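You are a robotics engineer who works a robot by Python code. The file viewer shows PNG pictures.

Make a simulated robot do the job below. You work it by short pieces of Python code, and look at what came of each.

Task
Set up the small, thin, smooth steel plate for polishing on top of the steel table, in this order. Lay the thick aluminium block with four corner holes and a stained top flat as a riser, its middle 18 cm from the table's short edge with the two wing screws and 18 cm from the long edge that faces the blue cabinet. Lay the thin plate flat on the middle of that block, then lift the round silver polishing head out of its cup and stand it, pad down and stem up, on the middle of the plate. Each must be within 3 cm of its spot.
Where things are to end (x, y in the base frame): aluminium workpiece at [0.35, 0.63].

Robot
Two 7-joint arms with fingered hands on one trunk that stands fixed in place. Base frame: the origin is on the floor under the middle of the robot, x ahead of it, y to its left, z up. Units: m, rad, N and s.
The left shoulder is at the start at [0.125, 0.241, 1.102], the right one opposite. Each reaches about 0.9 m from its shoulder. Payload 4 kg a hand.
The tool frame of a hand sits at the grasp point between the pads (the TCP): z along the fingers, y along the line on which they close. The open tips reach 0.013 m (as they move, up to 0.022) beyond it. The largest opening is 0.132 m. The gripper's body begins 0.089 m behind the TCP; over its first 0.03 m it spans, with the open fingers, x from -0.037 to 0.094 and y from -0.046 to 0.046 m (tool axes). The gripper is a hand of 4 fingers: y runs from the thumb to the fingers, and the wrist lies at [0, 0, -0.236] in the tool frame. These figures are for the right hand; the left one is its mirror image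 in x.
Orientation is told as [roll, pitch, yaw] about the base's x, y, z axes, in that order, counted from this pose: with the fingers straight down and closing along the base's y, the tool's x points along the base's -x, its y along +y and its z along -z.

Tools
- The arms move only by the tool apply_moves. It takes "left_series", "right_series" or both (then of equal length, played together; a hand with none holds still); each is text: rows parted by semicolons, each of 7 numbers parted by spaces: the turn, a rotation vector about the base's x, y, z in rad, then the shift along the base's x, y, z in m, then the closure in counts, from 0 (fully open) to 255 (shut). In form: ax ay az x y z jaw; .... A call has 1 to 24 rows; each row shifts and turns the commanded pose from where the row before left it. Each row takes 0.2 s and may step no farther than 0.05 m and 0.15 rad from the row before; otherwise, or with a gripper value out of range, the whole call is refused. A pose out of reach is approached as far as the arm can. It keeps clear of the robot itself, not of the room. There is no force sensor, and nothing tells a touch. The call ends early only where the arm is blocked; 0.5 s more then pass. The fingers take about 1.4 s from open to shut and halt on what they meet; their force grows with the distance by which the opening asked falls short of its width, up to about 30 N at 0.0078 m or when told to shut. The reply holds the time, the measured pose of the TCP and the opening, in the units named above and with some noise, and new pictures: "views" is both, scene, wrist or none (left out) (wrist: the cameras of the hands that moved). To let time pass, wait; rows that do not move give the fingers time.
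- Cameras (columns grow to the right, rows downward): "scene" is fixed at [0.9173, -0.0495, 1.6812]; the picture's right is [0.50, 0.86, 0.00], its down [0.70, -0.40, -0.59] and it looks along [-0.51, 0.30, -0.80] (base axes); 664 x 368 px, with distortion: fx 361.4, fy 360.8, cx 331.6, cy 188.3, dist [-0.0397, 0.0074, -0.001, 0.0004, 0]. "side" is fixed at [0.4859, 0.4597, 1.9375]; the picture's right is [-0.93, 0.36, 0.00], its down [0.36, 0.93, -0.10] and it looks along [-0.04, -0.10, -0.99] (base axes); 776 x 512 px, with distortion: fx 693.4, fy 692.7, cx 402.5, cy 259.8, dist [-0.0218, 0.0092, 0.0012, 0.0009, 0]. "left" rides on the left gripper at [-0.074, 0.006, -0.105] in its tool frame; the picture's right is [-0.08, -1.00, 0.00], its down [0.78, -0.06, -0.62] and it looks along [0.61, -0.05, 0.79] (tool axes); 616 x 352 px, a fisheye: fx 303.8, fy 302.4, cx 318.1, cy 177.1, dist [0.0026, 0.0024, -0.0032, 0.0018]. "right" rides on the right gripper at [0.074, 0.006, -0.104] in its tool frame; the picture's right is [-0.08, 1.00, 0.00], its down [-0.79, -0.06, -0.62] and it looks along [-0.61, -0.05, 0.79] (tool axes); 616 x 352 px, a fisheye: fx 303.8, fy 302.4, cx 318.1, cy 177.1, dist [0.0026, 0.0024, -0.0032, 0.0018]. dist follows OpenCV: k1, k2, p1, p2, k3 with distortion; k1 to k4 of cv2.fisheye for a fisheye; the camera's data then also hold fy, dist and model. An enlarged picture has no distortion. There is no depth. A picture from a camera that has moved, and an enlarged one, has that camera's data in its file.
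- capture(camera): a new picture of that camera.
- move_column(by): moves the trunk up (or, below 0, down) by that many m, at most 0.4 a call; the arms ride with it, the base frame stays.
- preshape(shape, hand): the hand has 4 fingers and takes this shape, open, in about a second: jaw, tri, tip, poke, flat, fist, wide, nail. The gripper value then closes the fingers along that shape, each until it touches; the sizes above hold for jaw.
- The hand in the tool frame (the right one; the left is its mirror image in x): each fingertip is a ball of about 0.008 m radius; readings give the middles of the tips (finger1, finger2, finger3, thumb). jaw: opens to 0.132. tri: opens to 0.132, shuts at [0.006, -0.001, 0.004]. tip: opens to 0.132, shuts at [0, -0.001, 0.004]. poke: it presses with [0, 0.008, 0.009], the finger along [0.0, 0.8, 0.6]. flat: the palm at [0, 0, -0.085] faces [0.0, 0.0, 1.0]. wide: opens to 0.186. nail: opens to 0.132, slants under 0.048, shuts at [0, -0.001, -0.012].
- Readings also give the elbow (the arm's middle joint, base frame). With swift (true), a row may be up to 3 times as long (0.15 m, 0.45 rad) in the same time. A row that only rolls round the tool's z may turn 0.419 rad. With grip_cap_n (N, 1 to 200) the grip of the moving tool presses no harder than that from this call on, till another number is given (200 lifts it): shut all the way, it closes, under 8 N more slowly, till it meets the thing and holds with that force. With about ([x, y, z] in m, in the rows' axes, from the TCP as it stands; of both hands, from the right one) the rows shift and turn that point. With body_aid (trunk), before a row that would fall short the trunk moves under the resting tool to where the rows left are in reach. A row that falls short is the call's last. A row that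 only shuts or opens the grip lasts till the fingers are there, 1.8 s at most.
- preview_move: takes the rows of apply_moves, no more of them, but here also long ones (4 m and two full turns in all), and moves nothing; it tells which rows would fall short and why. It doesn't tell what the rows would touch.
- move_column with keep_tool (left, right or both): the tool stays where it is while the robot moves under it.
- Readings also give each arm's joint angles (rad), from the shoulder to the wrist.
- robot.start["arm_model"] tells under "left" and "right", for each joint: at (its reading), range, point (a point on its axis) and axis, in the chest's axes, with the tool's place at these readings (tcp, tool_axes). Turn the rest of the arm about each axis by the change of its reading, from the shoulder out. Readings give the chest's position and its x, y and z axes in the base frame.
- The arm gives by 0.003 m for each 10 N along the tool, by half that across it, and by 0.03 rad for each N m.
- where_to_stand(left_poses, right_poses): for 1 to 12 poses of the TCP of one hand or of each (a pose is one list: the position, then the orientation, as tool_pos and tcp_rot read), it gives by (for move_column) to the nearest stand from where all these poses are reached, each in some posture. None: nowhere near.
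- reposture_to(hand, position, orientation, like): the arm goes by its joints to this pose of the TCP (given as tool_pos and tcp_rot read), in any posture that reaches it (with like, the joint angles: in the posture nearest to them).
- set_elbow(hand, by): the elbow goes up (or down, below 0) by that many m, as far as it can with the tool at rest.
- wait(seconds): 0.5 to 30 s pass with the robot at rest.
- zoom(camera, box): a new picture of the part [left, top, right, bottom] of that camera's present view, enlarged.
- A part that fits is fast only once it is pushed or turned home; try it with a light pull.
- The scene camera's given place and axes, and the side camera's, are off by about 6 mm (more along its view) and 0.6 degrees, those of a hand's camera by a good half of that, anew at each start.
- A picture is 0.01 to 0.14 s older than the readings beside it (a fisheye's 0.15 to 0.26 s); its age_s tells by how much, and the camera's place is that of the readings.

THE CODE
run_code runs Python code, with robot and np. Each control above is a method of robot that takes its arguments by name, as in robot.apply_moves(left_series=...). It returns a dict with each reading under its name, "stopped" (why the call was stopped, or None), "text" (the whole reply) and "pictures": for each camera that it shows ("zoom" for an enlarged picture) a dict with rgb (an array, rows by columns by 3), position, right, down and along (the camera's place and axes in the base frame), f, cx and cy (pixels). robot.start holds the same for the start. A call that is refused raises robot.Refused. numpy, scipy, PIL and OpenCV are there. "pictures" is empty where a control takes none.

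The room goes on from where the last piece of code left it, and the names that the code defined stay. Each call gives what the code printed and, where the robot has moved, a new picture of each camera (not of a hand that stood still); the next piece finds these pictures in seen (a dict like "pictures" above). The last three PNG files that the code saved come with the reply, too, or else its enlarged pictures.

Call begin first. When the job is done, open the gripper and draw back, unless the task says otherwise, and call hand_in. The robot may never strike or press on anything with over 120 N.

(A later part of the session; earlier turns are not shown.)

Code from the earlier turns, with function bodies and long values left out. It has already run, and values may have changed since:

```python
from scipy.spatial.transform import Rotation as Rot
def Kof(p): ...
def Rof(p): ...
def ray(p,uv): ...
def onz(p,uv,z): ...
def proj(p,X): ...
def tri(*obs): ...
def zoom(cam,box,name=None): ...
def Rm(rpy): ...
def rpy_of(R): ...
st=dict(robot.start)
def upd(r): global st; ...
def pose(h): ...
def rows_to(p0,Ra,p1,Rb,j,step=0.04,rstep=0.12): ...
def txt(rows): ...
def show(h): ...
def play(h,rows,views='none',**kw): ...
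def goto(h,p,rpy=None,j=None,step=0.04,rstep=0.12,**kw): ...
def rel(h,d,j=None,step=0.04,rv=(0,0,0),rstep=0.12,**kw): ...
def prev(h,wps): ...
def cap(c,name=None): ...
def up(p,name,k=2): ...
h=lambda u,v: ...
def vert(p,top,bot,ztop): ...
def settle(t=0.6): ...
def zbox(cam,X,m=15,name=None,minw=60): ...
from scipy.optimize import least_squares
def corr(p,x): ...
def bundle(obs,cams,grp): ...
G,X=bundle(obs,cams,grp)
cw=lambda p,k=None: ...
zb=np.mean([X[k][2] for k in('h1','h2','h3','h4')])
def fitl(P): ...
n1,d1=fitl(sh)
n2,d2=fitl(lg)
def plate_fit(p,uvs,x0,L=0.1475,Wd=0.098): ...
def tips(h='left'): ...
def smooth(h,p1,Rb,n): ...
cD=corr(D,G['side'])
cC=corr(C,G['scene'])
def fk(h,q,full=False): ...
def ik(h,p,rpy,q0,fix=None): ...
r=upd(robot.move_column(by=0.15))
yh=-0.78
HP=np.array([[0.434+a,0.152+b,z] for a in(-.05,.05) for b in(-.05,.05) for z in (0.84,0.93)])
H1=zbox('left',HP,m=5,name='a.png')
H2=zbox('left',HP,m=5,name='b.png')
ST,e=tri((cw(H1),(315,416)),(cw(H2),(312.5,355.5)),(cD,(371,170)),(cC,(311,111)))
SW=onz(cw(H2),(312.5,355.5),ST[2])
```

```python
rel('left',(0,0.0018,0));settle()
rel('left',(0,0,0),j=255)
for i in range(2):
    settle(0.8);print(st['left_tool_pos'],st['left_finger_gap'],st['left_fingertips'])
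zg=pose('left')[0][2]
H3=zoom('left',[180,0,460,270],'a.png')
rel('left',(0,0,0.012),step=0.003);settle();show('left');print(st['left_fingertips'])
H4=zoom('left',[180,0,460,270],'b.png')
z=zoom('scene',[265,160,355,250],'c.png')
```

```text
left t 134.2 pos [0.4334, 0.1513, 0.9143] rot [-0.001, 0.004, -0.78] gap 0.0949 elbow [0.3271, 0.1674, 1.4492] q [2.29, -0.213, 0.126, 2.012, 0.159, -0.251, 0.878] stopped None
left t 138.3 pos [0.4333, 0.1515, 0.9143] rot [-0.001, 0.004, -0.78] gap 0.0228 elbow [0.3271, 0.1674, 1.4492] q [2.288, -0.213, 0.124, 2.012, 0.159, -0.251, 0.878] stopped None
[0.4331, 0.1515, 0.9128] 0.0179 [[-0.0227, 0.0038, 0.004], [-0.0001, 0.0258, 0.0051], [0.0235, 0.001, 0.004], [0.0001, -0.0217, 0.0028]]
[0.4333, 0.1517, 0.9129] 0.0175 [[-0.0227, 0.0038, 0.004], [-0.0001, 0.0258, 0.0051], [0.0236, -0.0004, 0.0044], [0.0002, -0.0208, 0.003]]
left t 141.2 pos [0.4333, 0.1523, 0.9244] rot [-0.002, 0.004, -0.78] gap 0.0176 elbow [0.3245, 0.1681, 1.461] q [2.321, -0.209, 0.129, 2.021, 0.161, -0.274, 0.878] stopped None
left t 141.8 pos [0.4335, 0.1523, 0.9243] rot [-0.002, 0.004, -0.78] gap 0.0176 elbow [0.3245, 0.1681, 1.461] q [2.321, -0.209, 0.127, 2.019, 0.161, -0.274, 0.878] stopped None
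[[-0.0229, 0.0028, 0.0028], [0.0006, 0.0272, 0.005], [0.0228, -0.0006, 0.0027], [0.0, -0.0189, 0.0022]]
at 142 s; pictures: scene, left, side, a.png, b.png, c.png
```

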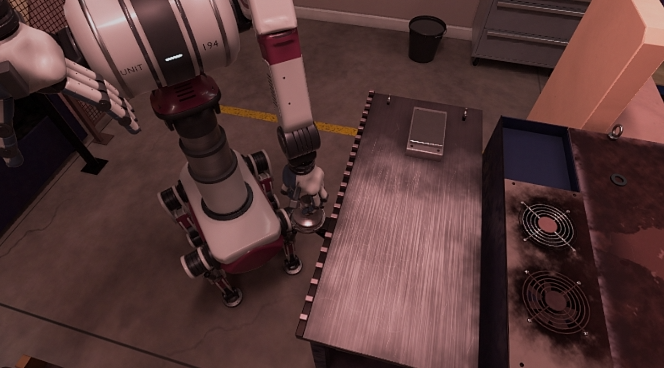

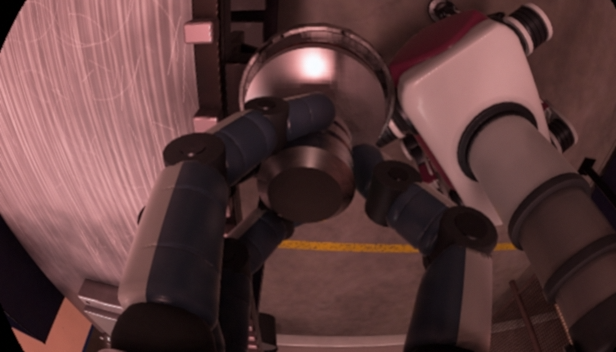

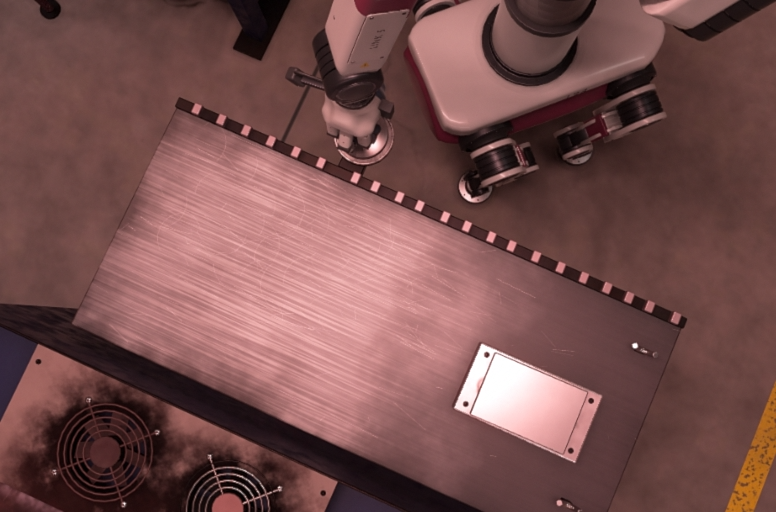

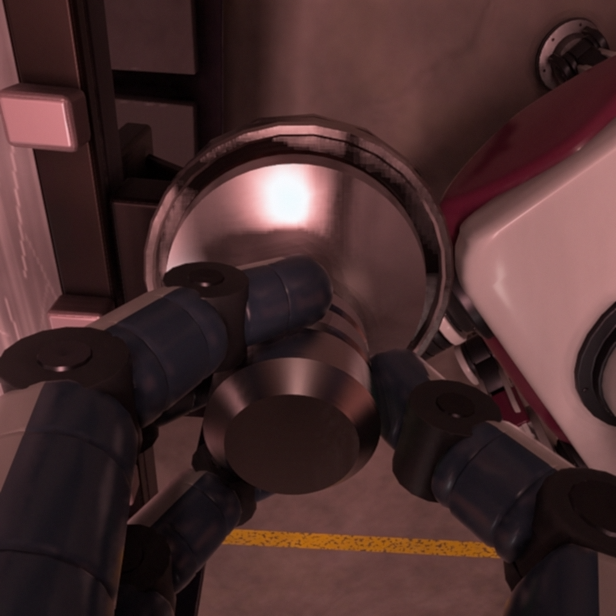

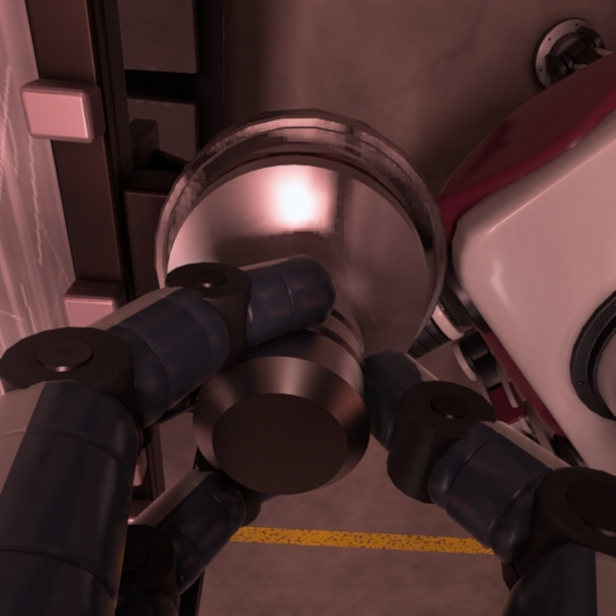

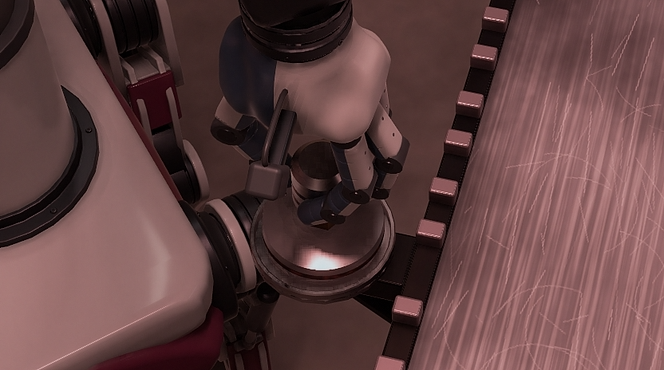

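```python
rel('left',(0,0,0.03),step=0.005);settle();show('left');print(st['left_fingertips'])
z=zoom('scene',[265,150,355,240],'c.png')
H5=zoom('left',[180,0,460,270],'a.png')
```

```text
left t 143.2 pos [0.4345, 0.1526, 0.9552] rot [-0.001, 0.004, -0.78] gap 0.0169 elbow [0.3037, 0.1678, 1.4823] q [2.409, -0.204, 0.138, 2.044, 0.162, -0.337, 0.878] stopped None
left t 143.8 pos [0.4346, 0.1526, 0.9549] rot [-0.002, 0.004, -0.78] gap 0.0169 elbow [0.3037, 0.1678, 1.4823] q [2.407, -0.204, 0.138, 2.044, 0.162, -0.337, 0.878] stopped None
[[-0.0235, 0.0033, 0.0036], [0.0006, 0.0272, 0.005], [0.0232, -0.0002, 0.0039], [0.0, -0.0189, 0.0022]]
at 144 s; pictures: scene, left, side, c.png, a.png
```

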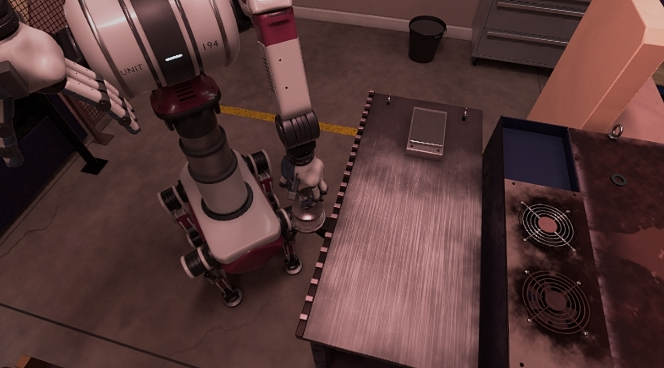

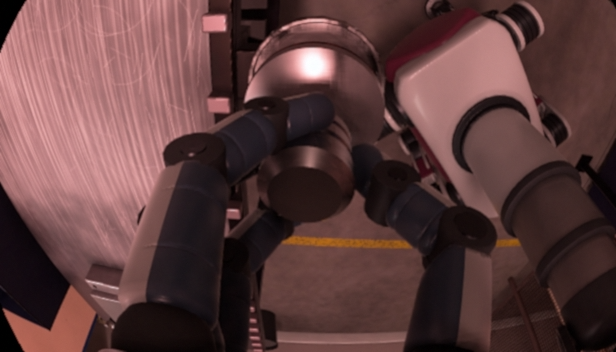

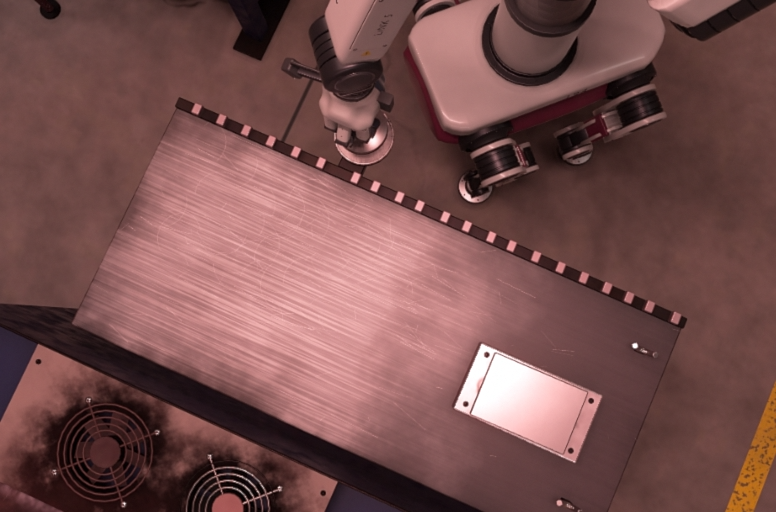

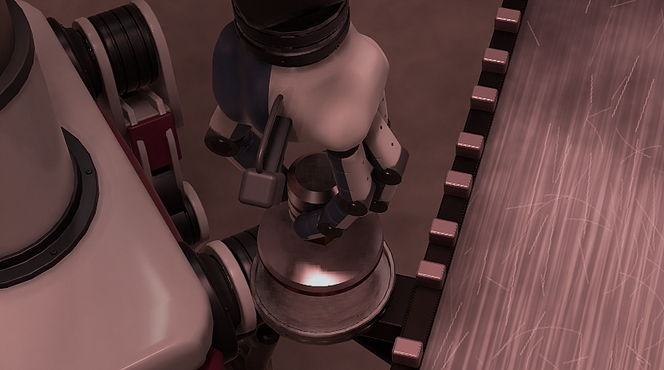

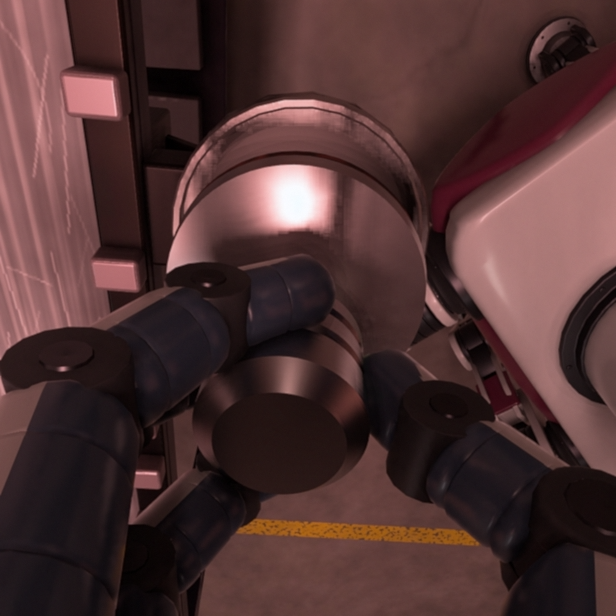

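```python
def head_fit(p,top_pts,disc_pts,x0,rt,rd,Lh):
    def circ(c,a,r):
        u=np.cross(a,[1,0,0]);u/=np.linalg.norm(u);w=np.cross(a,u);t=np.linspace(0,2*np.pi,1440)
        return c+r*(np.outer(np.cos(t),u)+np.outer(np.sin(t),w))
    def sd(P,pts):
        m=P.mean(0);out=[]
        for q in pts:
            i=np.argmin(np.linalg.norm(P-q,axis=1));tn=P[(i+1)%len(P)]-P[i-2];n=np.array([tn[1],-tn[0]]);n/=np.linalg.norm(n)
            if n@(P[i]-m)<0:n=-n
            out.append(n@(np.array(q)-P[i]))
        return out
    def f(v):
        a=np.array([v[3],v[4],1.]);a/=np.linalg.norm(a)
        return sd(proj(p,circ(v[:3],a,rt)),top_pts)+sd(proj(p,circ(v[:3]-a*Lh,a,rd)),disc_pts)
    o=least_squares(f,x0,x_scale=[.001]*3+[.01]*2,diff_step=None);return o.x,o.cost
c2=cw(H2)
rt=np.linalg.norm(onz(c2,(260,355),ST[2])-onz(c2,(365,357),ST[2]))/2
rd=np.linalg.norm(onz(c2,(200,258),0.8615)-onz(c2,(425,258),0.8615))/2;print(rt,rd)
print('in cup',head_fit(c2,[(260,355),(365,357),(313,306),(312,404)],[(200,258),(425,258),(313,147),(233,178),(392,178)],[*SW,0,0],rt,rd,0.069))
hv,c_=head_fit(cw(H5),[(212,440),(346,440),(279,393),(279,487)],[(169,258),(427,285),(295,165),(210,196),(385,196),(405,348)],[.436,.154,.972,0,0],rt,rd,0.069);print(hv,c_)
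p,R=pose('left');a=np.array([hv[3],hv[4],1]);a/=np.linalg.norm(a);a_t=R.T@a;top_t=R.T@(hv[:3]-p);print(a_t,top_t)
smooth('left',(0.44,0.16,0.995),R,8)
smooth('left',(0.50,0.40,0.995),R,20);settle();show('left');print(st['left_fingertips'])
H6=zoom('left',[180,0,460,270],'a.png')
z=zbox('scene',[pose('left')[0]+[a,b,c] for a in(-.06,.06) for b in(-.06,.06) for c in(-.09,.03)],m=3,name='b.png')
```

```text
0.014144064011284702 0.039183640202838294
in cup (array([ 0.4346,  0.1515,  0.9316, -0.0082,  0.0048]), np.float64(2.014652607647873))
[0.437  0.1552 0.9728 0.0322 0.0403] 24.940573613552967
[ 0.0094  0.0493 -0.9987] [ 0.0002  0.0035 -0.018 ]
left t 145.9 pos [0.4384, 0.159, 0.9949] rot [-0.002, 0.004, -0.78] gap 0.0169 elbow [0.2832, 0.1753, 1.5069] q [2.51, -0.183, 0.131, 2.051, 0.154, -0.435, 0.866] stopped None
left t 150.4 pos [0.5004, 0.4001, 0.9951] rot [-0.002, 0.004, -0.78] gap 0.0173 elbow [0.3016, 0.3417, 1.4753] q [2.395, 0.283, -0.208, 1.728, -0.101, -0.618, 0.529] stopped None
left t 151.0 pos [0.5008, 0.4, 0.9949] rot [-0.002, 0.004, -0.78] gap 0.0173 elbow [0.3006, 0.3444, 1.4734] q [2.393, 0.283, -0.206, 1.728, -0.101, -0.618, 0.529] stopped None
[[-0.0235, 0.0033, 0.0036], [0.0003, 0.027, 0.0038], [0.0232, -0.0002, 0.0039], [0.0, -0.0189, 0.0022]]
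at 151 s; pictures: scene, left, side, a.png, b.png
```

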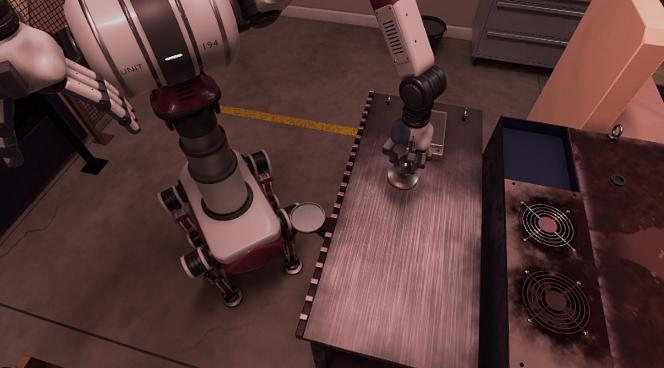

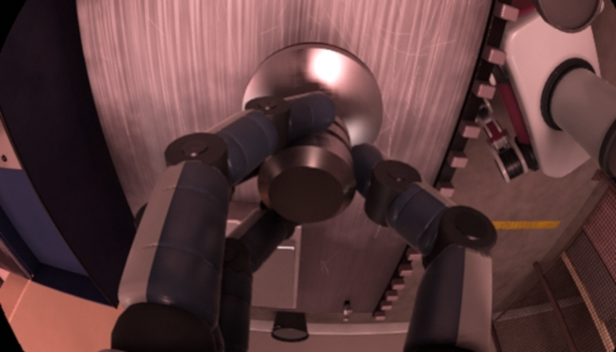

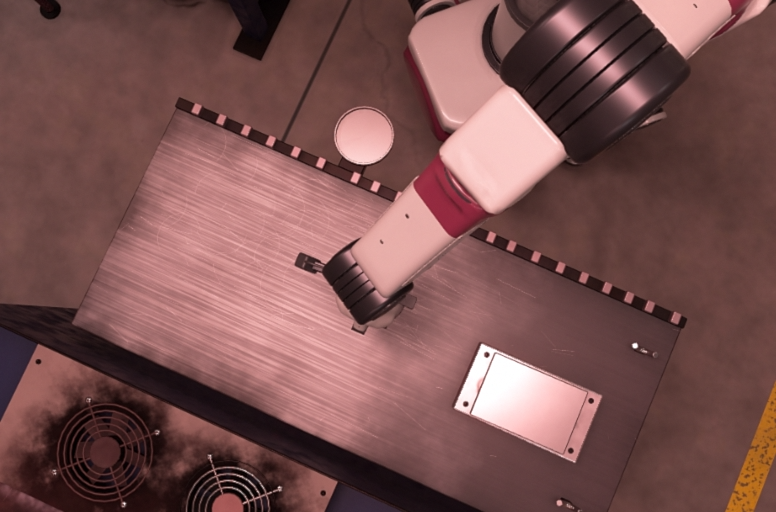

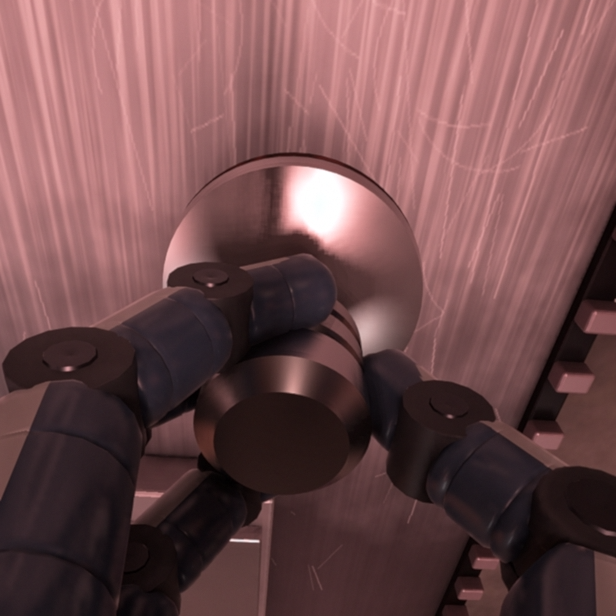

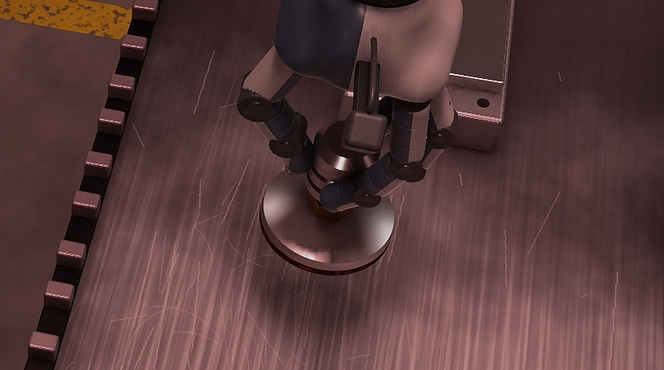

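```python
BS2=zoom('side',[430,310,650,490],'c.png')
hv,c_=head_fit(cw(H6),[(214,440),(348,440),(281,393),(281,487)],[(165,262),(423,290),(292,165),(205,198),(380,198),(407,352)],[.502,.402,1.012,0,0],rt,rd,0.069);print(hv,c_)
p,R=pose('left');a=np.array([hv[3],hv[4],1]);a/=np.linalg.norm(a);a_t=R.T@a;top_t=R.T@(hv[:3]-p);print(a_t,top_t)
Rh=Rot.from_rotvec(np.cross(a,[0,0,1])).as_matrix()@R;print(rpy_of(Rh))
tp=np.array([0.3512,0.6292,0])-Rh@top_t;print(tp)
prev('left',[((tp[0],tp[1],0.99),rpy_of(Rh)),((tp[0],tp[1],0.945),rpy_of(Rh))])
smooth('left',(tp[0],tp[1],0.99),Rh,20);settle();show('left')
smooth('left',(tp[0],tp[1],0.968),Rh,6);settle();show('left')
H7=zoom('left',[150,0,490,300],'a.png')
z=zoom('scene',[390,85,470,160],'b.png')
```

```text
[0.5038 0.404  1.0143 0.0357 0.0147] 46.93749911102715
[-0.011   0.0335 -0.9994] [ 0.0007  0.0049 -0.0194]
[ 0.0335 -0.011  -0.7801]
[ 0.3489  0.6255 -0.0195]
every row is in reach
left fingertips at the last pose, as now bent (base frame): [[0.367, 0.612, 0.941], [0.368, 0.645, 0.942], [0.332, 0.641, 0.941], [0.335, 0.612, 0.942]]
left t 155.3 pos [0.349, 0.6267, 0.99] rot [0.028, -0.012, -0.783] gap 0.017 elbow [0.1857, 0.4852, 1.4614] q [2.693, 0.726, -0.681, 1.712, -0.298, -0.599, 0.094] stopped None
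left t 155.9 pos [0.3492, 0.6271, 0.9904] rot [0.03, -0.012, -0.783] gap 0.017 elbow [0.1859, 0.4804, 1.468] q [2.693, 0.724, -0.681, 1.712, -0.297, -0.6, 0.094] stopped None
left t 157.5 pos [0.3479, 0.6239, 0.967] rot [0.035, -0.007, -0.783] gap 0.017 elbow [0.1929, 0.4866, 1.4491] q [2.639, 0.749, -0.656, 1.717, -0.302, -0.539, 0.103] stopped None
left t 158.1 pos [0.3481, 0.6237, 0.9671] rot [0.035, -0.007, -0.783] gap 0.017 elbow [0.1929, 0.4866, 1.4491] q [2.639, 0.749, -0.656, 1.717, -0.3, -0.539, 0.103] stopped None
at 158 s; pictures: scene, left, side, c.png, a.png, b.png
```

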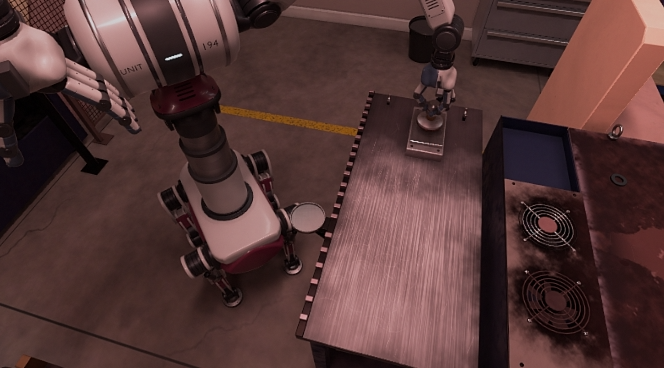

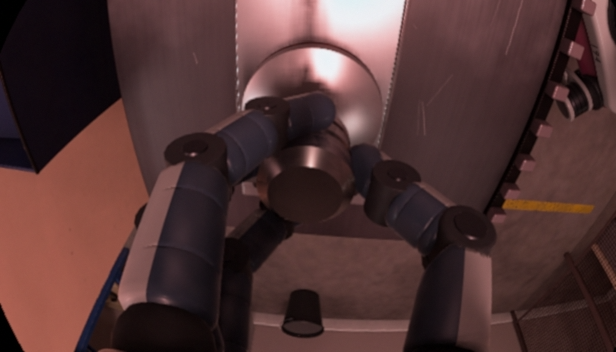

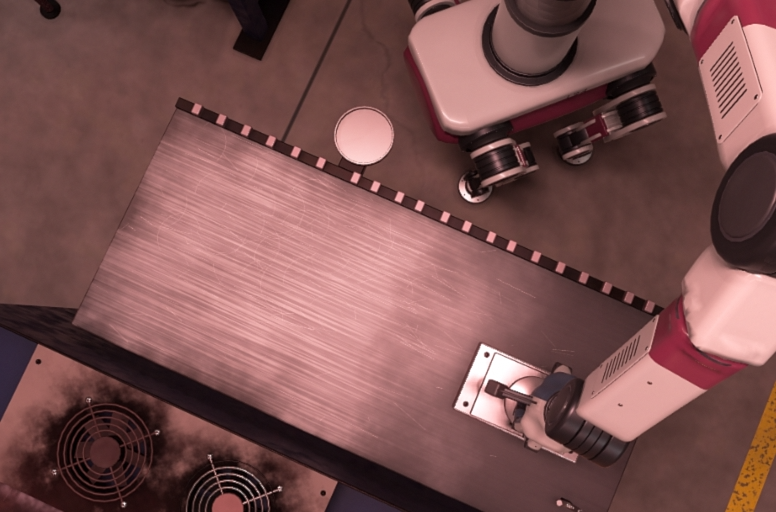

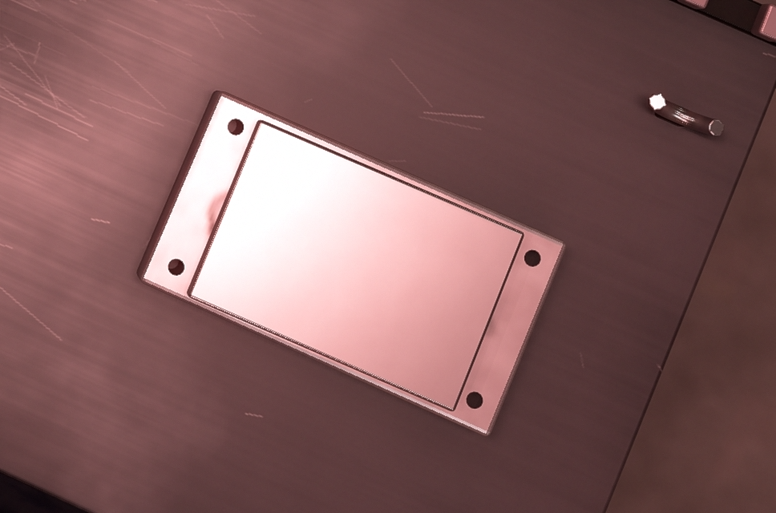

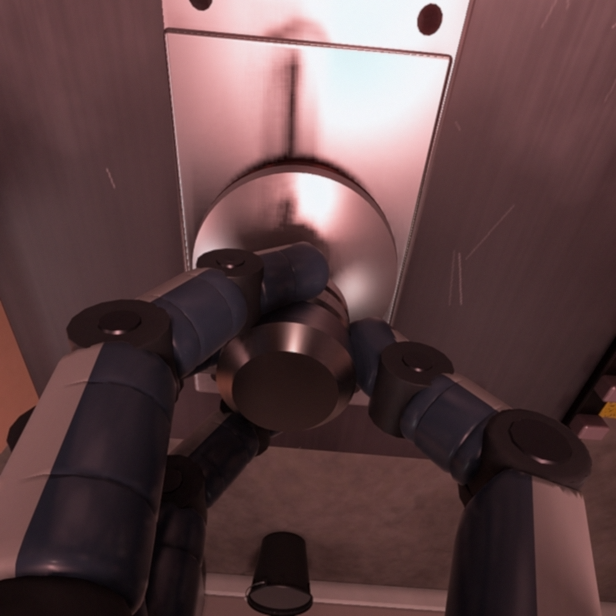

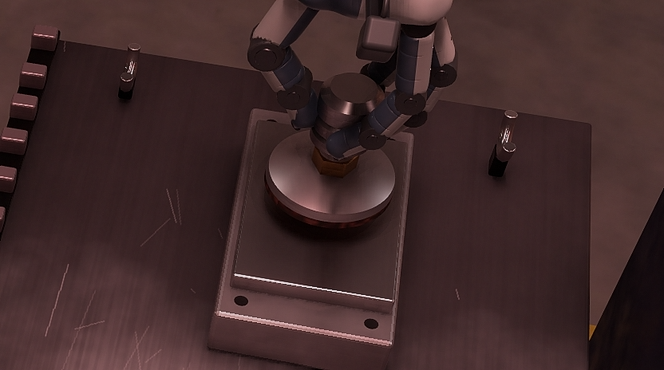

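```python
c=corr(BS2,G['side']);P=np.array([onz(c,uv,0.8895) for uv in[(259,120),(189,296),(454,411),(524,233)]]);print('plate centre',P.mean(0))
rel('left',(0.001,0.002,0));settle()
z0=pose('left')[0][2];cmd=0
for i in range(10):
    rel('left',(0,0,-0.002));cmd+=0.002
    lag=pose('left')[0][2]-(z0-cmd);print('lag',lag)
    if lag>0.0028:break
settle();show('left');print(st['left_fingertips'])
H8=zoom('left',[150,0,490,300],'a.png')
z=zoom('scene',[390,85,470,160],'b.png')
```

```text
plate centre [0.3526 0.6293 0.8895]
left t 158.9 pos [0.3501, 0.628, 0.9667] rot [0.037, -0.006, -0.78] gap 0.017 elbow [0.1874, 0.4919, 1.4503] q [2.649, 0.764, -0.648, 1.705, -0.34, -0.553, 0.129] stopped None
left t 160.0 pos [0.3499, 0.6278, 0.9661] rot [0.034, -0.007, -0.782] gap 0.017 elbow [0.1897, 0.4908, 1.4499] q [2.648, 0.766, -0.648, 1.703, -0.339, -0.553, 0.129] stopped None
lag 0.0014999999999999458
left t 160.5 pos [0.3489, 0.6279, 0.9636] rot [0.034, -0.007, -0.782] gap 0.017 elbow [0.1928, 0.4907, 1.4479] q [2.642, 0.768, -0.644, 1.705, -0.34, -0.546, 0.131] stopped None
lag 0.0010000000000000009
left t 161.1 pos [0.3497, 0.627, 0.9623] rot [0.034, -0.007, -0.782] gap 0.017 elbow [0.1916, 0.4926, 1.4493] q [2.637, 0.771, -0.644, 1.703, -0.34, -0.545, 0.129] stopped None
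lag 0.0017000000000000348
left t 161.7 pos [0.3492, 0.6276, 0.9596] rot [0.034, -0.007, -0.782] gap 0.017 elbow [0.1951, 0.4946, 1.4482] q [2.632, 0.775, -0.641, 1.702, -0.34, -0.539, 0.129] stopped None
lag 0.0010000000000000009
left t 162.4 pos [0.3501, 0.6265, 0.9568] rot [0.034, -0.007, -0.782] gap 0.017 elbow [0.191, 0.4934, 1.4458] q [2.628, 0.775, -0.639, 1.703, -0.34, -0.534, 0.131] stopped None
lag 0.00019999999999997797
left t 162.9 pos [0.349, 0.6257, 0.9546] rot [0.038, -0.009, -0.782] gap 0.017 elbow [0.1928, 0.4952, 1.4439] q [2.623, 0.778, -0.637, 1.705, -0.34, -0.529, 0.131] stopped None
lag 0.0
left t 163.6 pos [0.3493, 0.6272, 0.9529] rot [0.038, -0.007, -0.782] gap 0.017 elbow [0.1934, 0.496, 1.4425] q [2.616, 0.782, -0.634, 1.702, -0.342, -0.527, 0.131] stopped None
lag 0.00029999999999996696
left t 164.2 pos [0.3488, 0.6259, 0.9518] rot [0.035, -0.007, -0.781] gap 0.0163 elbow [0.1967, 0.4963, 1.4413] q [2.613, 0.784, -0.63, 1.7, -0.342, -0.524, 0.131] stopped None
lag 0.0011999999999999789
left t 164.8 pos [0.3483, 0.6268, 0.9491] rot [0.035, -0.007, -0.781] gap 0.0163 elbow [0.1984, 0.4944, 1.4413] q [2.606, 0.787, -0.628, 1.7, -0.342, -0.518, 0.131] stopped None
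lag 0.000500000000000056
left t 165.2 pos [0.3483, 0.6269, 0.9482] rot [0.038, -0.007, -0.782] gap 0.0163 elbow [0.1962, 0.4976, 1.4374] q [2.604, 0.787, -0.627, 1.698, -0.342, -0.518, 0.131] stopped None
lag 0.0016000000000000458
left t 165.8 pos [0.3482, 0.6268, 0.9482] rot [0.038, -0.009, -0.782] gap 0.0163 elbow [0.1962, 0.4976, 1.4374] q [2.606, 0.789, -0.628, 1.698, -0.342, -0.518, 0.131] stopped None
[[-0.0235, 0.0033, 0.0036], [0.0003, 0.027, 0.0038], [0.0232, -0.0002, 0.0039], [0.0, -0.0189, 0.0022]]
at 166 s; pictures: scene, left, side, a.png, b.png
```

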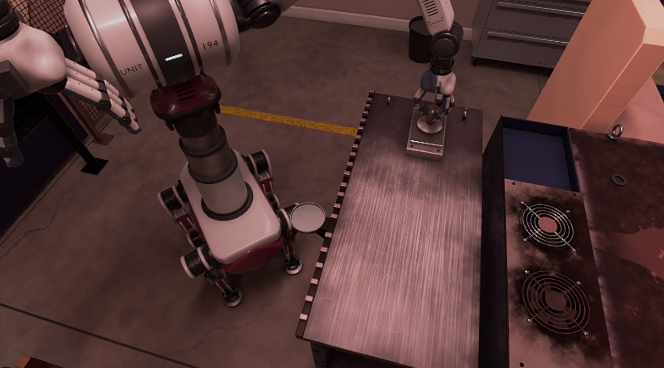

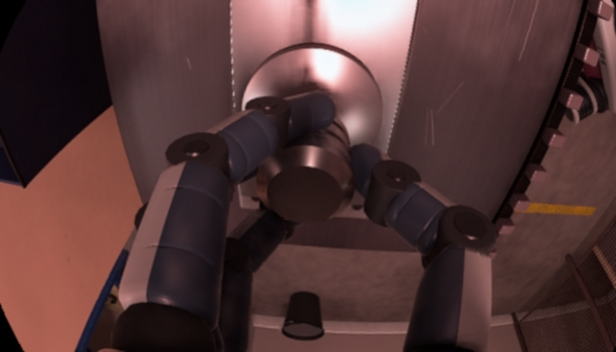

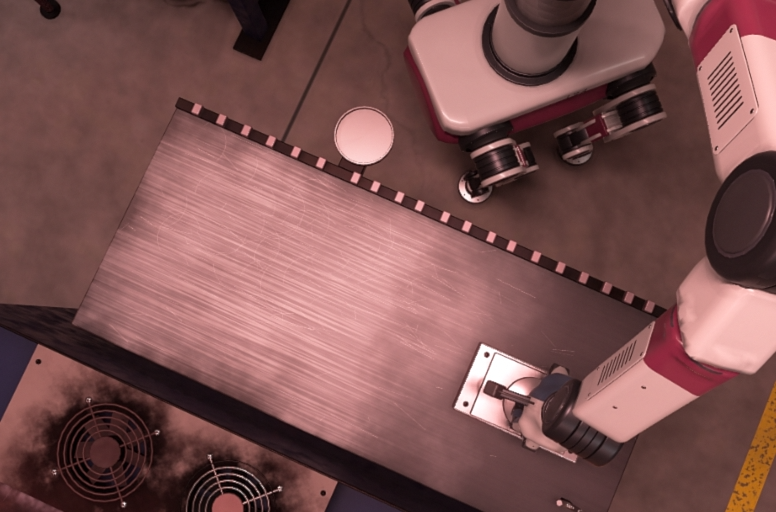

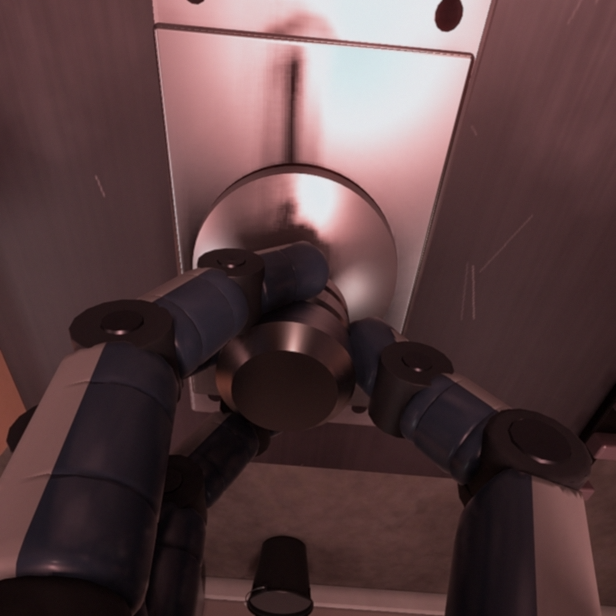

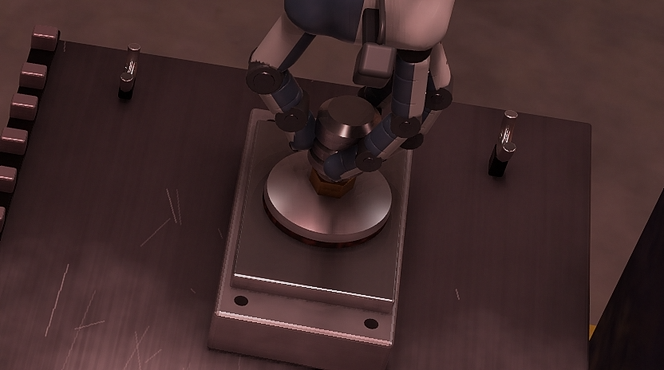

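```python
for i in range(3):
    rel('left',(0,0,-0.0015));cmd+=0.0015
    lag=pose('left')[0][2]-(z0-cmd);print('lag',lag,st['left_fingertips'])
    if lag>0.0035:break
settle();show('left')
H9=zoom('left',[150,0,490,300],'a.png')
z=zoom('scene',[405,100,455,150],'b.png')
```

```text
left t 166.3 pos [0.3482, 0.6268, 0.9477] rot [0.038, -0.009, -0.782] gap 0.0165 elbow [0.1963, 0.499, 1.4397] q [2.602, 0.791, -0.627, 1.696, -0.342, -0.518, 0.129] stopped None
lag 0.0025999999999999357 [[-0.0235, 0.0033, 0.0036], [0.0003, 0.027, 0.0038], [0.0232, -0.0002, 0.0039], [0.0, -0.0189, 0.0022]]
left t 166.8 pos [0.3483, 0.6267, 0.9476] rot [0.038, -0.009, -0.782] gap 0.0165 elbow [0.1946, 0.4981, 1.4364] q [2.602, 0.792, -0.625, 1.695, -0.342, -0.518, 0.129] stopped None
lag 0.0040000000000000036 [[-0.0235, 0.0033, 0.0036], [0.0003, 0.027, 0.0038], [0.0232, -0.0002, 0.0039], [0.0, -0.0189, 0.0022]]
left t 167.4 pos [0.3484, 0.6267, 0.9476] rot [0.038, -0.009, -0.782] gap 0.0165 elbow [0.1946, 0.4981, 1.4364] q [2.602, 0.792, -0.625, 1.695, -0.342, -0.518, 0.129] stopped None
at 167 s; pictures: scene, side, a.png, b.png
```

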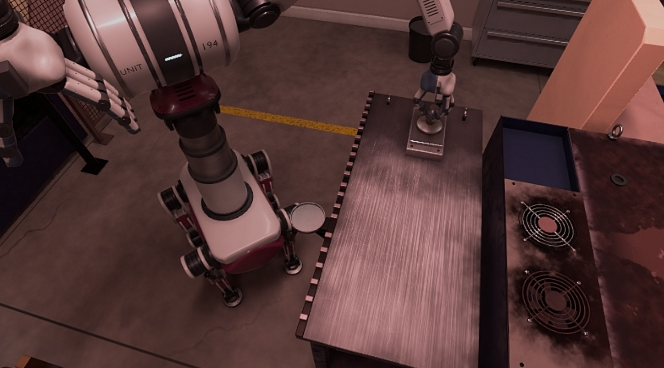

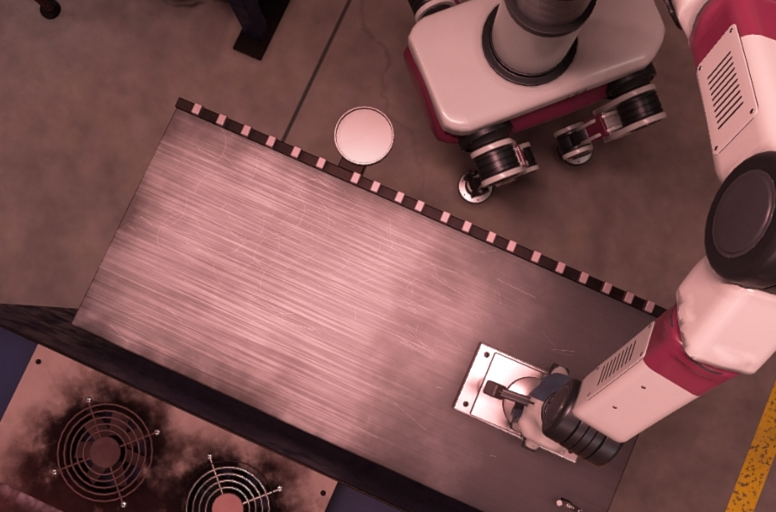

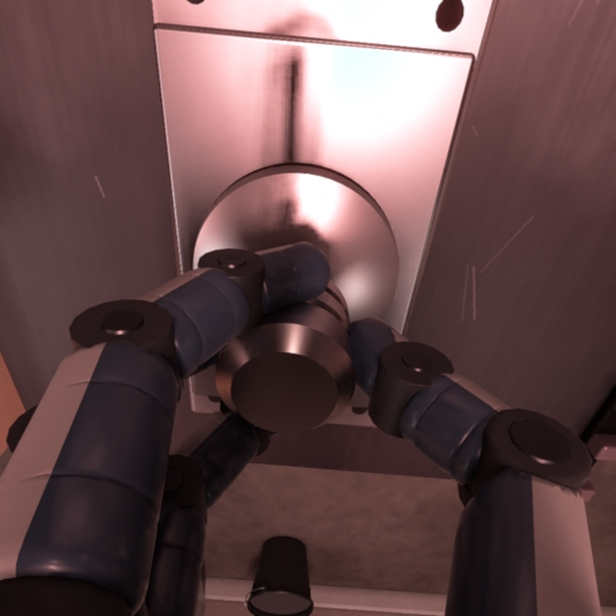

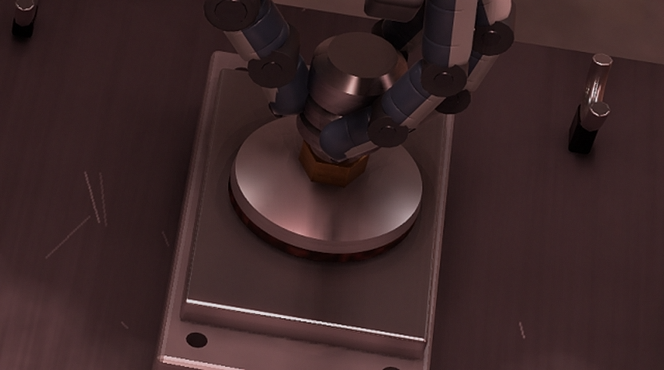

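```python
rel('left',(0,0,0.002))
for j in (200,170,140,90,40):
    rel('left',(0,0,0),j=j);print(st['left_fingertips'])
settle()
z=zoom('scene',[390,85,470,160],'b.png')
```

```text
left t 167.9 pos [0.3483, 0.6268, 0.9477] rot [0.035, -0.01, -0.781] gap 0.0165 elbow [0.1966, 0.4992, 1.4397] q [2.604, 0.791, -0.627, 1.696, -0.34, -0.52, 0.129] stopped None
left t 169.4 pos [0.348, 0.6264, 0.9473] rot [0.037, -0.011, -0.782] gap 0.0243 elbow [0.1966, 0.4992, 1.4397] q [2.602, 0.791, -0.627, 1.698, -0.342, -0.515, 0.131] stopped None
[[-0.023, 0.0088, 0.0044], [-0.0005, 0.0333, 0.0052], [0.0231, 0.0053, 0.004], [-0.0002, -0.021, 0.0025]]
left t 170.8 pos [0.3476, 0.6264, 0.9471] rot [0.037, -0.01, -0.782] gap 0.0464 elbow [0.1985, 0.4974, 1.4394] q [2.599, 0.791, -0.625, 1.696, -0.342, -0.515, 0.131] stopped None
[[-0.0227, 0.0302, 0.0041], [-0.0003, 0.0373, 0.0044], [0.0227, 0.0299, 0.0043], [-0.0003, -0.032, 0.0026]]
left t 171.9 pos [0.3472, 0.626, 0.9473] rot [0.037, -0.01, -0.782] gap 0.0597 elbow [0.1985, 0.4974, 1.4394] q [2.599, 0.791, -0.625, 1.696, -0.342, -0.515, 0.131] stopped None
[[-0.0231, 0.0383, 0.0055], [0.0001, 0.0402, 0.0045], [0.0226, 0.0384, 0.0046], [0.0003, -0.0391, 0.003]]
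left t 173.1 pos [0.3472, 0.6261, 0.9472] rot [0.037, -0.01, -0.782] gap 0.0815 elbow [0.1985, 0.4974, 1.4394] q [2.599, 0.791, -0.625, 1.696, -0.342, -0.515, 0.131] stopped None
[[-0.0228, 0.0501, 0.0049], [-0.0003, 0.0509, 0.0048], [0.0226, 0.0502, 0.0039], [-0.0004, -0.0526, 0.0029]]
left t 174.1 pos [0.3472, 0.6261, 0.9472] rot [0.037, -0.01, -0.782] gap 0.1108 elbow [0.1985, 0.4974, 1.4394] q [2.599, 0.791, -0.625, 1.696, -0.342, -0.515, 0.131] stopped None
[[-0.0231, 0.0625, 0.0054], [-0.0002, 0.0633, 0.0058], [0.0229, 0.0635, 0.0048], [0.0003, -0.0645, 0.0042]]
at 175 s; pictures: scene, left, side, b.png
```

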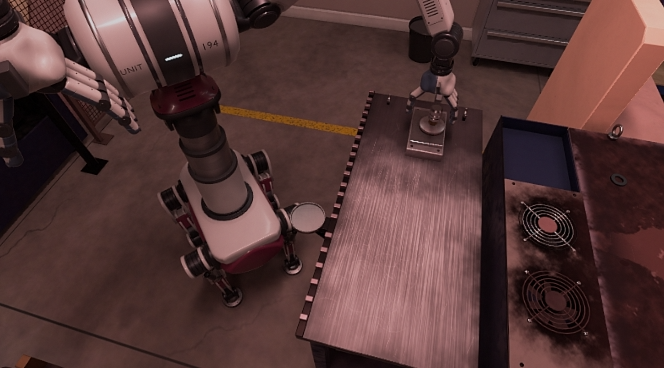

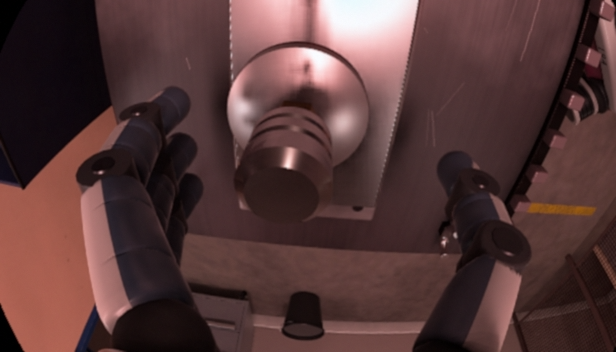

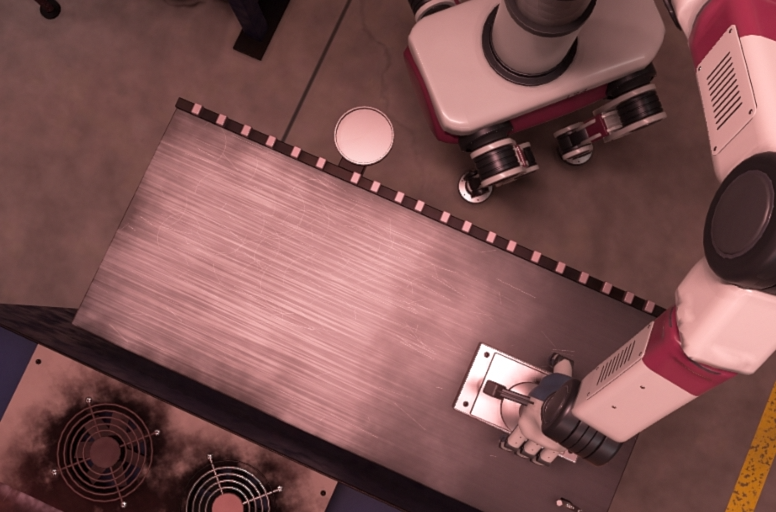

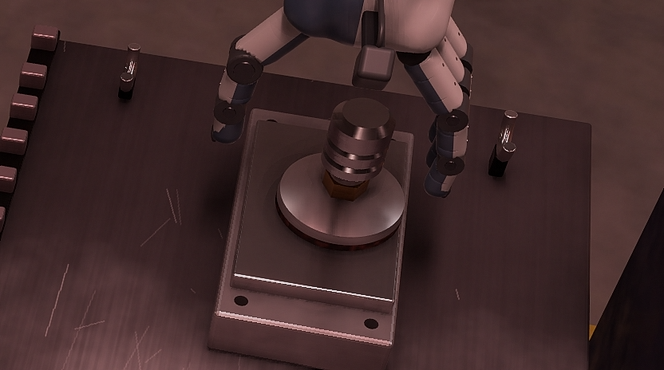

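```python
rel('left',(0,0,0.10),step=0.02)
goto('left',(0.44,0.54,1.08),(0,0,-0.78),step=0.03);settle(0.8)
FW=zoom('left',[200,20,420,240],'a.png')
goto('left',(0.50,0.25,1.12),(0,0,-0.6),j=0,step=0.03);settle(2.0)
FS=zoom('side',[430,310,650,490],'b.png')
FC=zoom('scene',[390,85,470,160],'c.png')
```

```text
left t 176.2 pos [0.3504, 0.6261, 1.0473] rot [0.039, -0.009, -0.782] gap 0.1111 elbow [0.1651, 0.4632, 1.4982] q [2.812, 0.649, -0.719, 1.717, -0.297, -0.712, 0.098] stopped None
left t 177.6 pos [0.4406, 0.5409, 1.0778] rot [0.0, 0.004, -0.779] gap 0.1111 elbow [0.2232, 0.4088, 1.5088] q [2.653, 0.469, -0.476, 1.656, -0.182, -0.829, 0.272] stopped None
left t 180.8 pos [0.4972, 0.25, 1.1199] rot [0.001, 0.002, -0.598] gap 0.1321 elbow [0.2392, 0.2164, 1.5481] q [2.667, -0.075, -0.087, 1.819, 0.143, -0.841, 0.834] stopped None
at 183 s; pictures: scene, left, side, a.png, b.png, c.png
```

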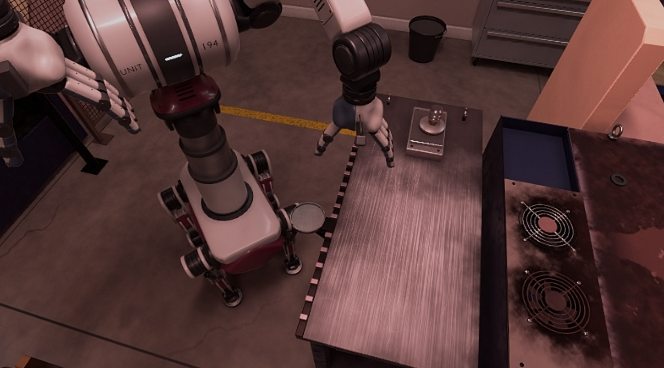

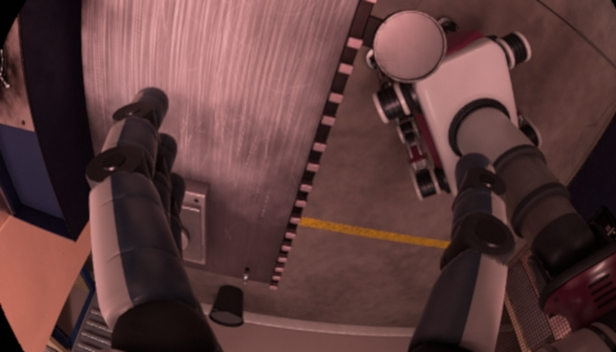

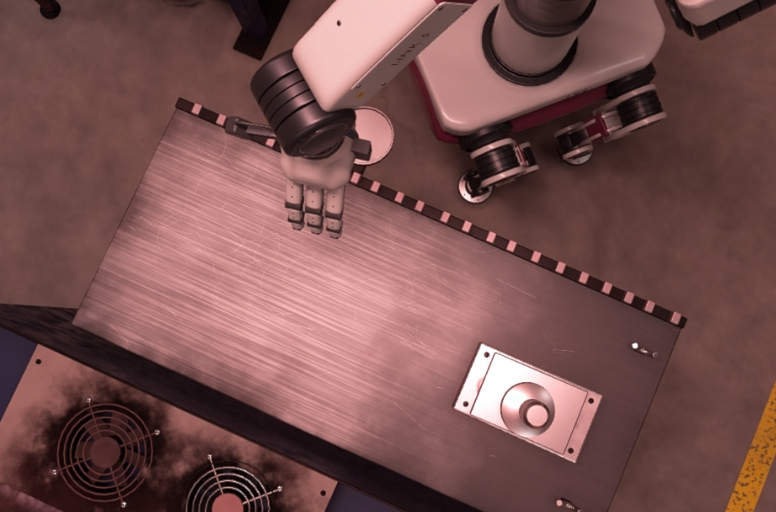

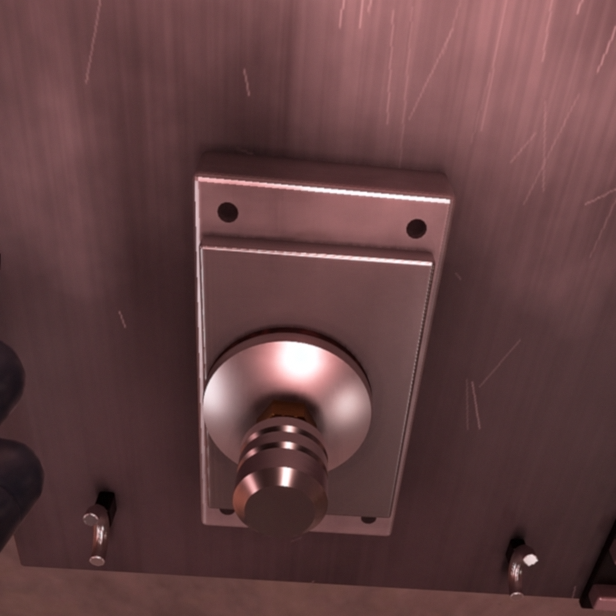

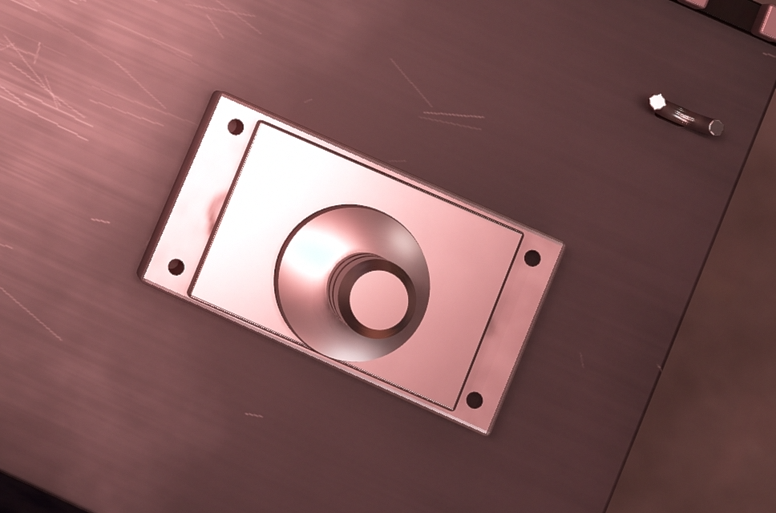

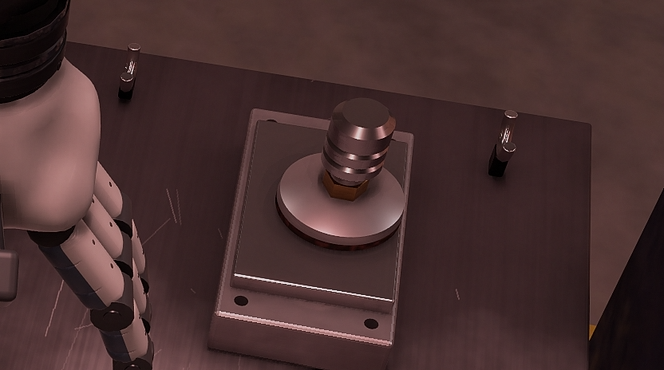

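```python
c=corr(FS,G['side'])
b=np.mean([onz(c,uv,zb) for uv in[(235.5,126.5),(176,267),(474.5,400),(532,258)]],0)
pl=np.mean([onz(c,uv,0.8895) for uv in[(259,120),(189,296),(454,411),(524,233)]],0)
hd=onz(c,(353,284),0.897)
top=tri((c,(379,300)),(corr(FC,G['scene']),(361,112)),(cw(FW),(279,510)))
print('block',b,'from short edge',n1@b[:2]-d1,'from long edge',n2@b[:2]-d2)
print('plate',pl,np.linalg.norm((pl-b)[:2]));print('head disc',hd,np.linalg.norm((hd-pl)[:2]),'stem top',top)
```

```text
block [0.3518 0.6298 0.878 ] from short edge 0.18007615641676708 from long edge 0.17990180496930297
plate [0.3526 0.6293 0.8895] 0.0009470317795622334
head disc [0.3589 0.6367 0.897 ] 0.009710702050188933 stem top (array([0.3584, 0.6355, 0.9689]), [0.0007, 0.0022, 0.0015])
at 183 s; pictures: none, as the robot has not moved
```

Request:
hand_in()

```text
Handed in.
```

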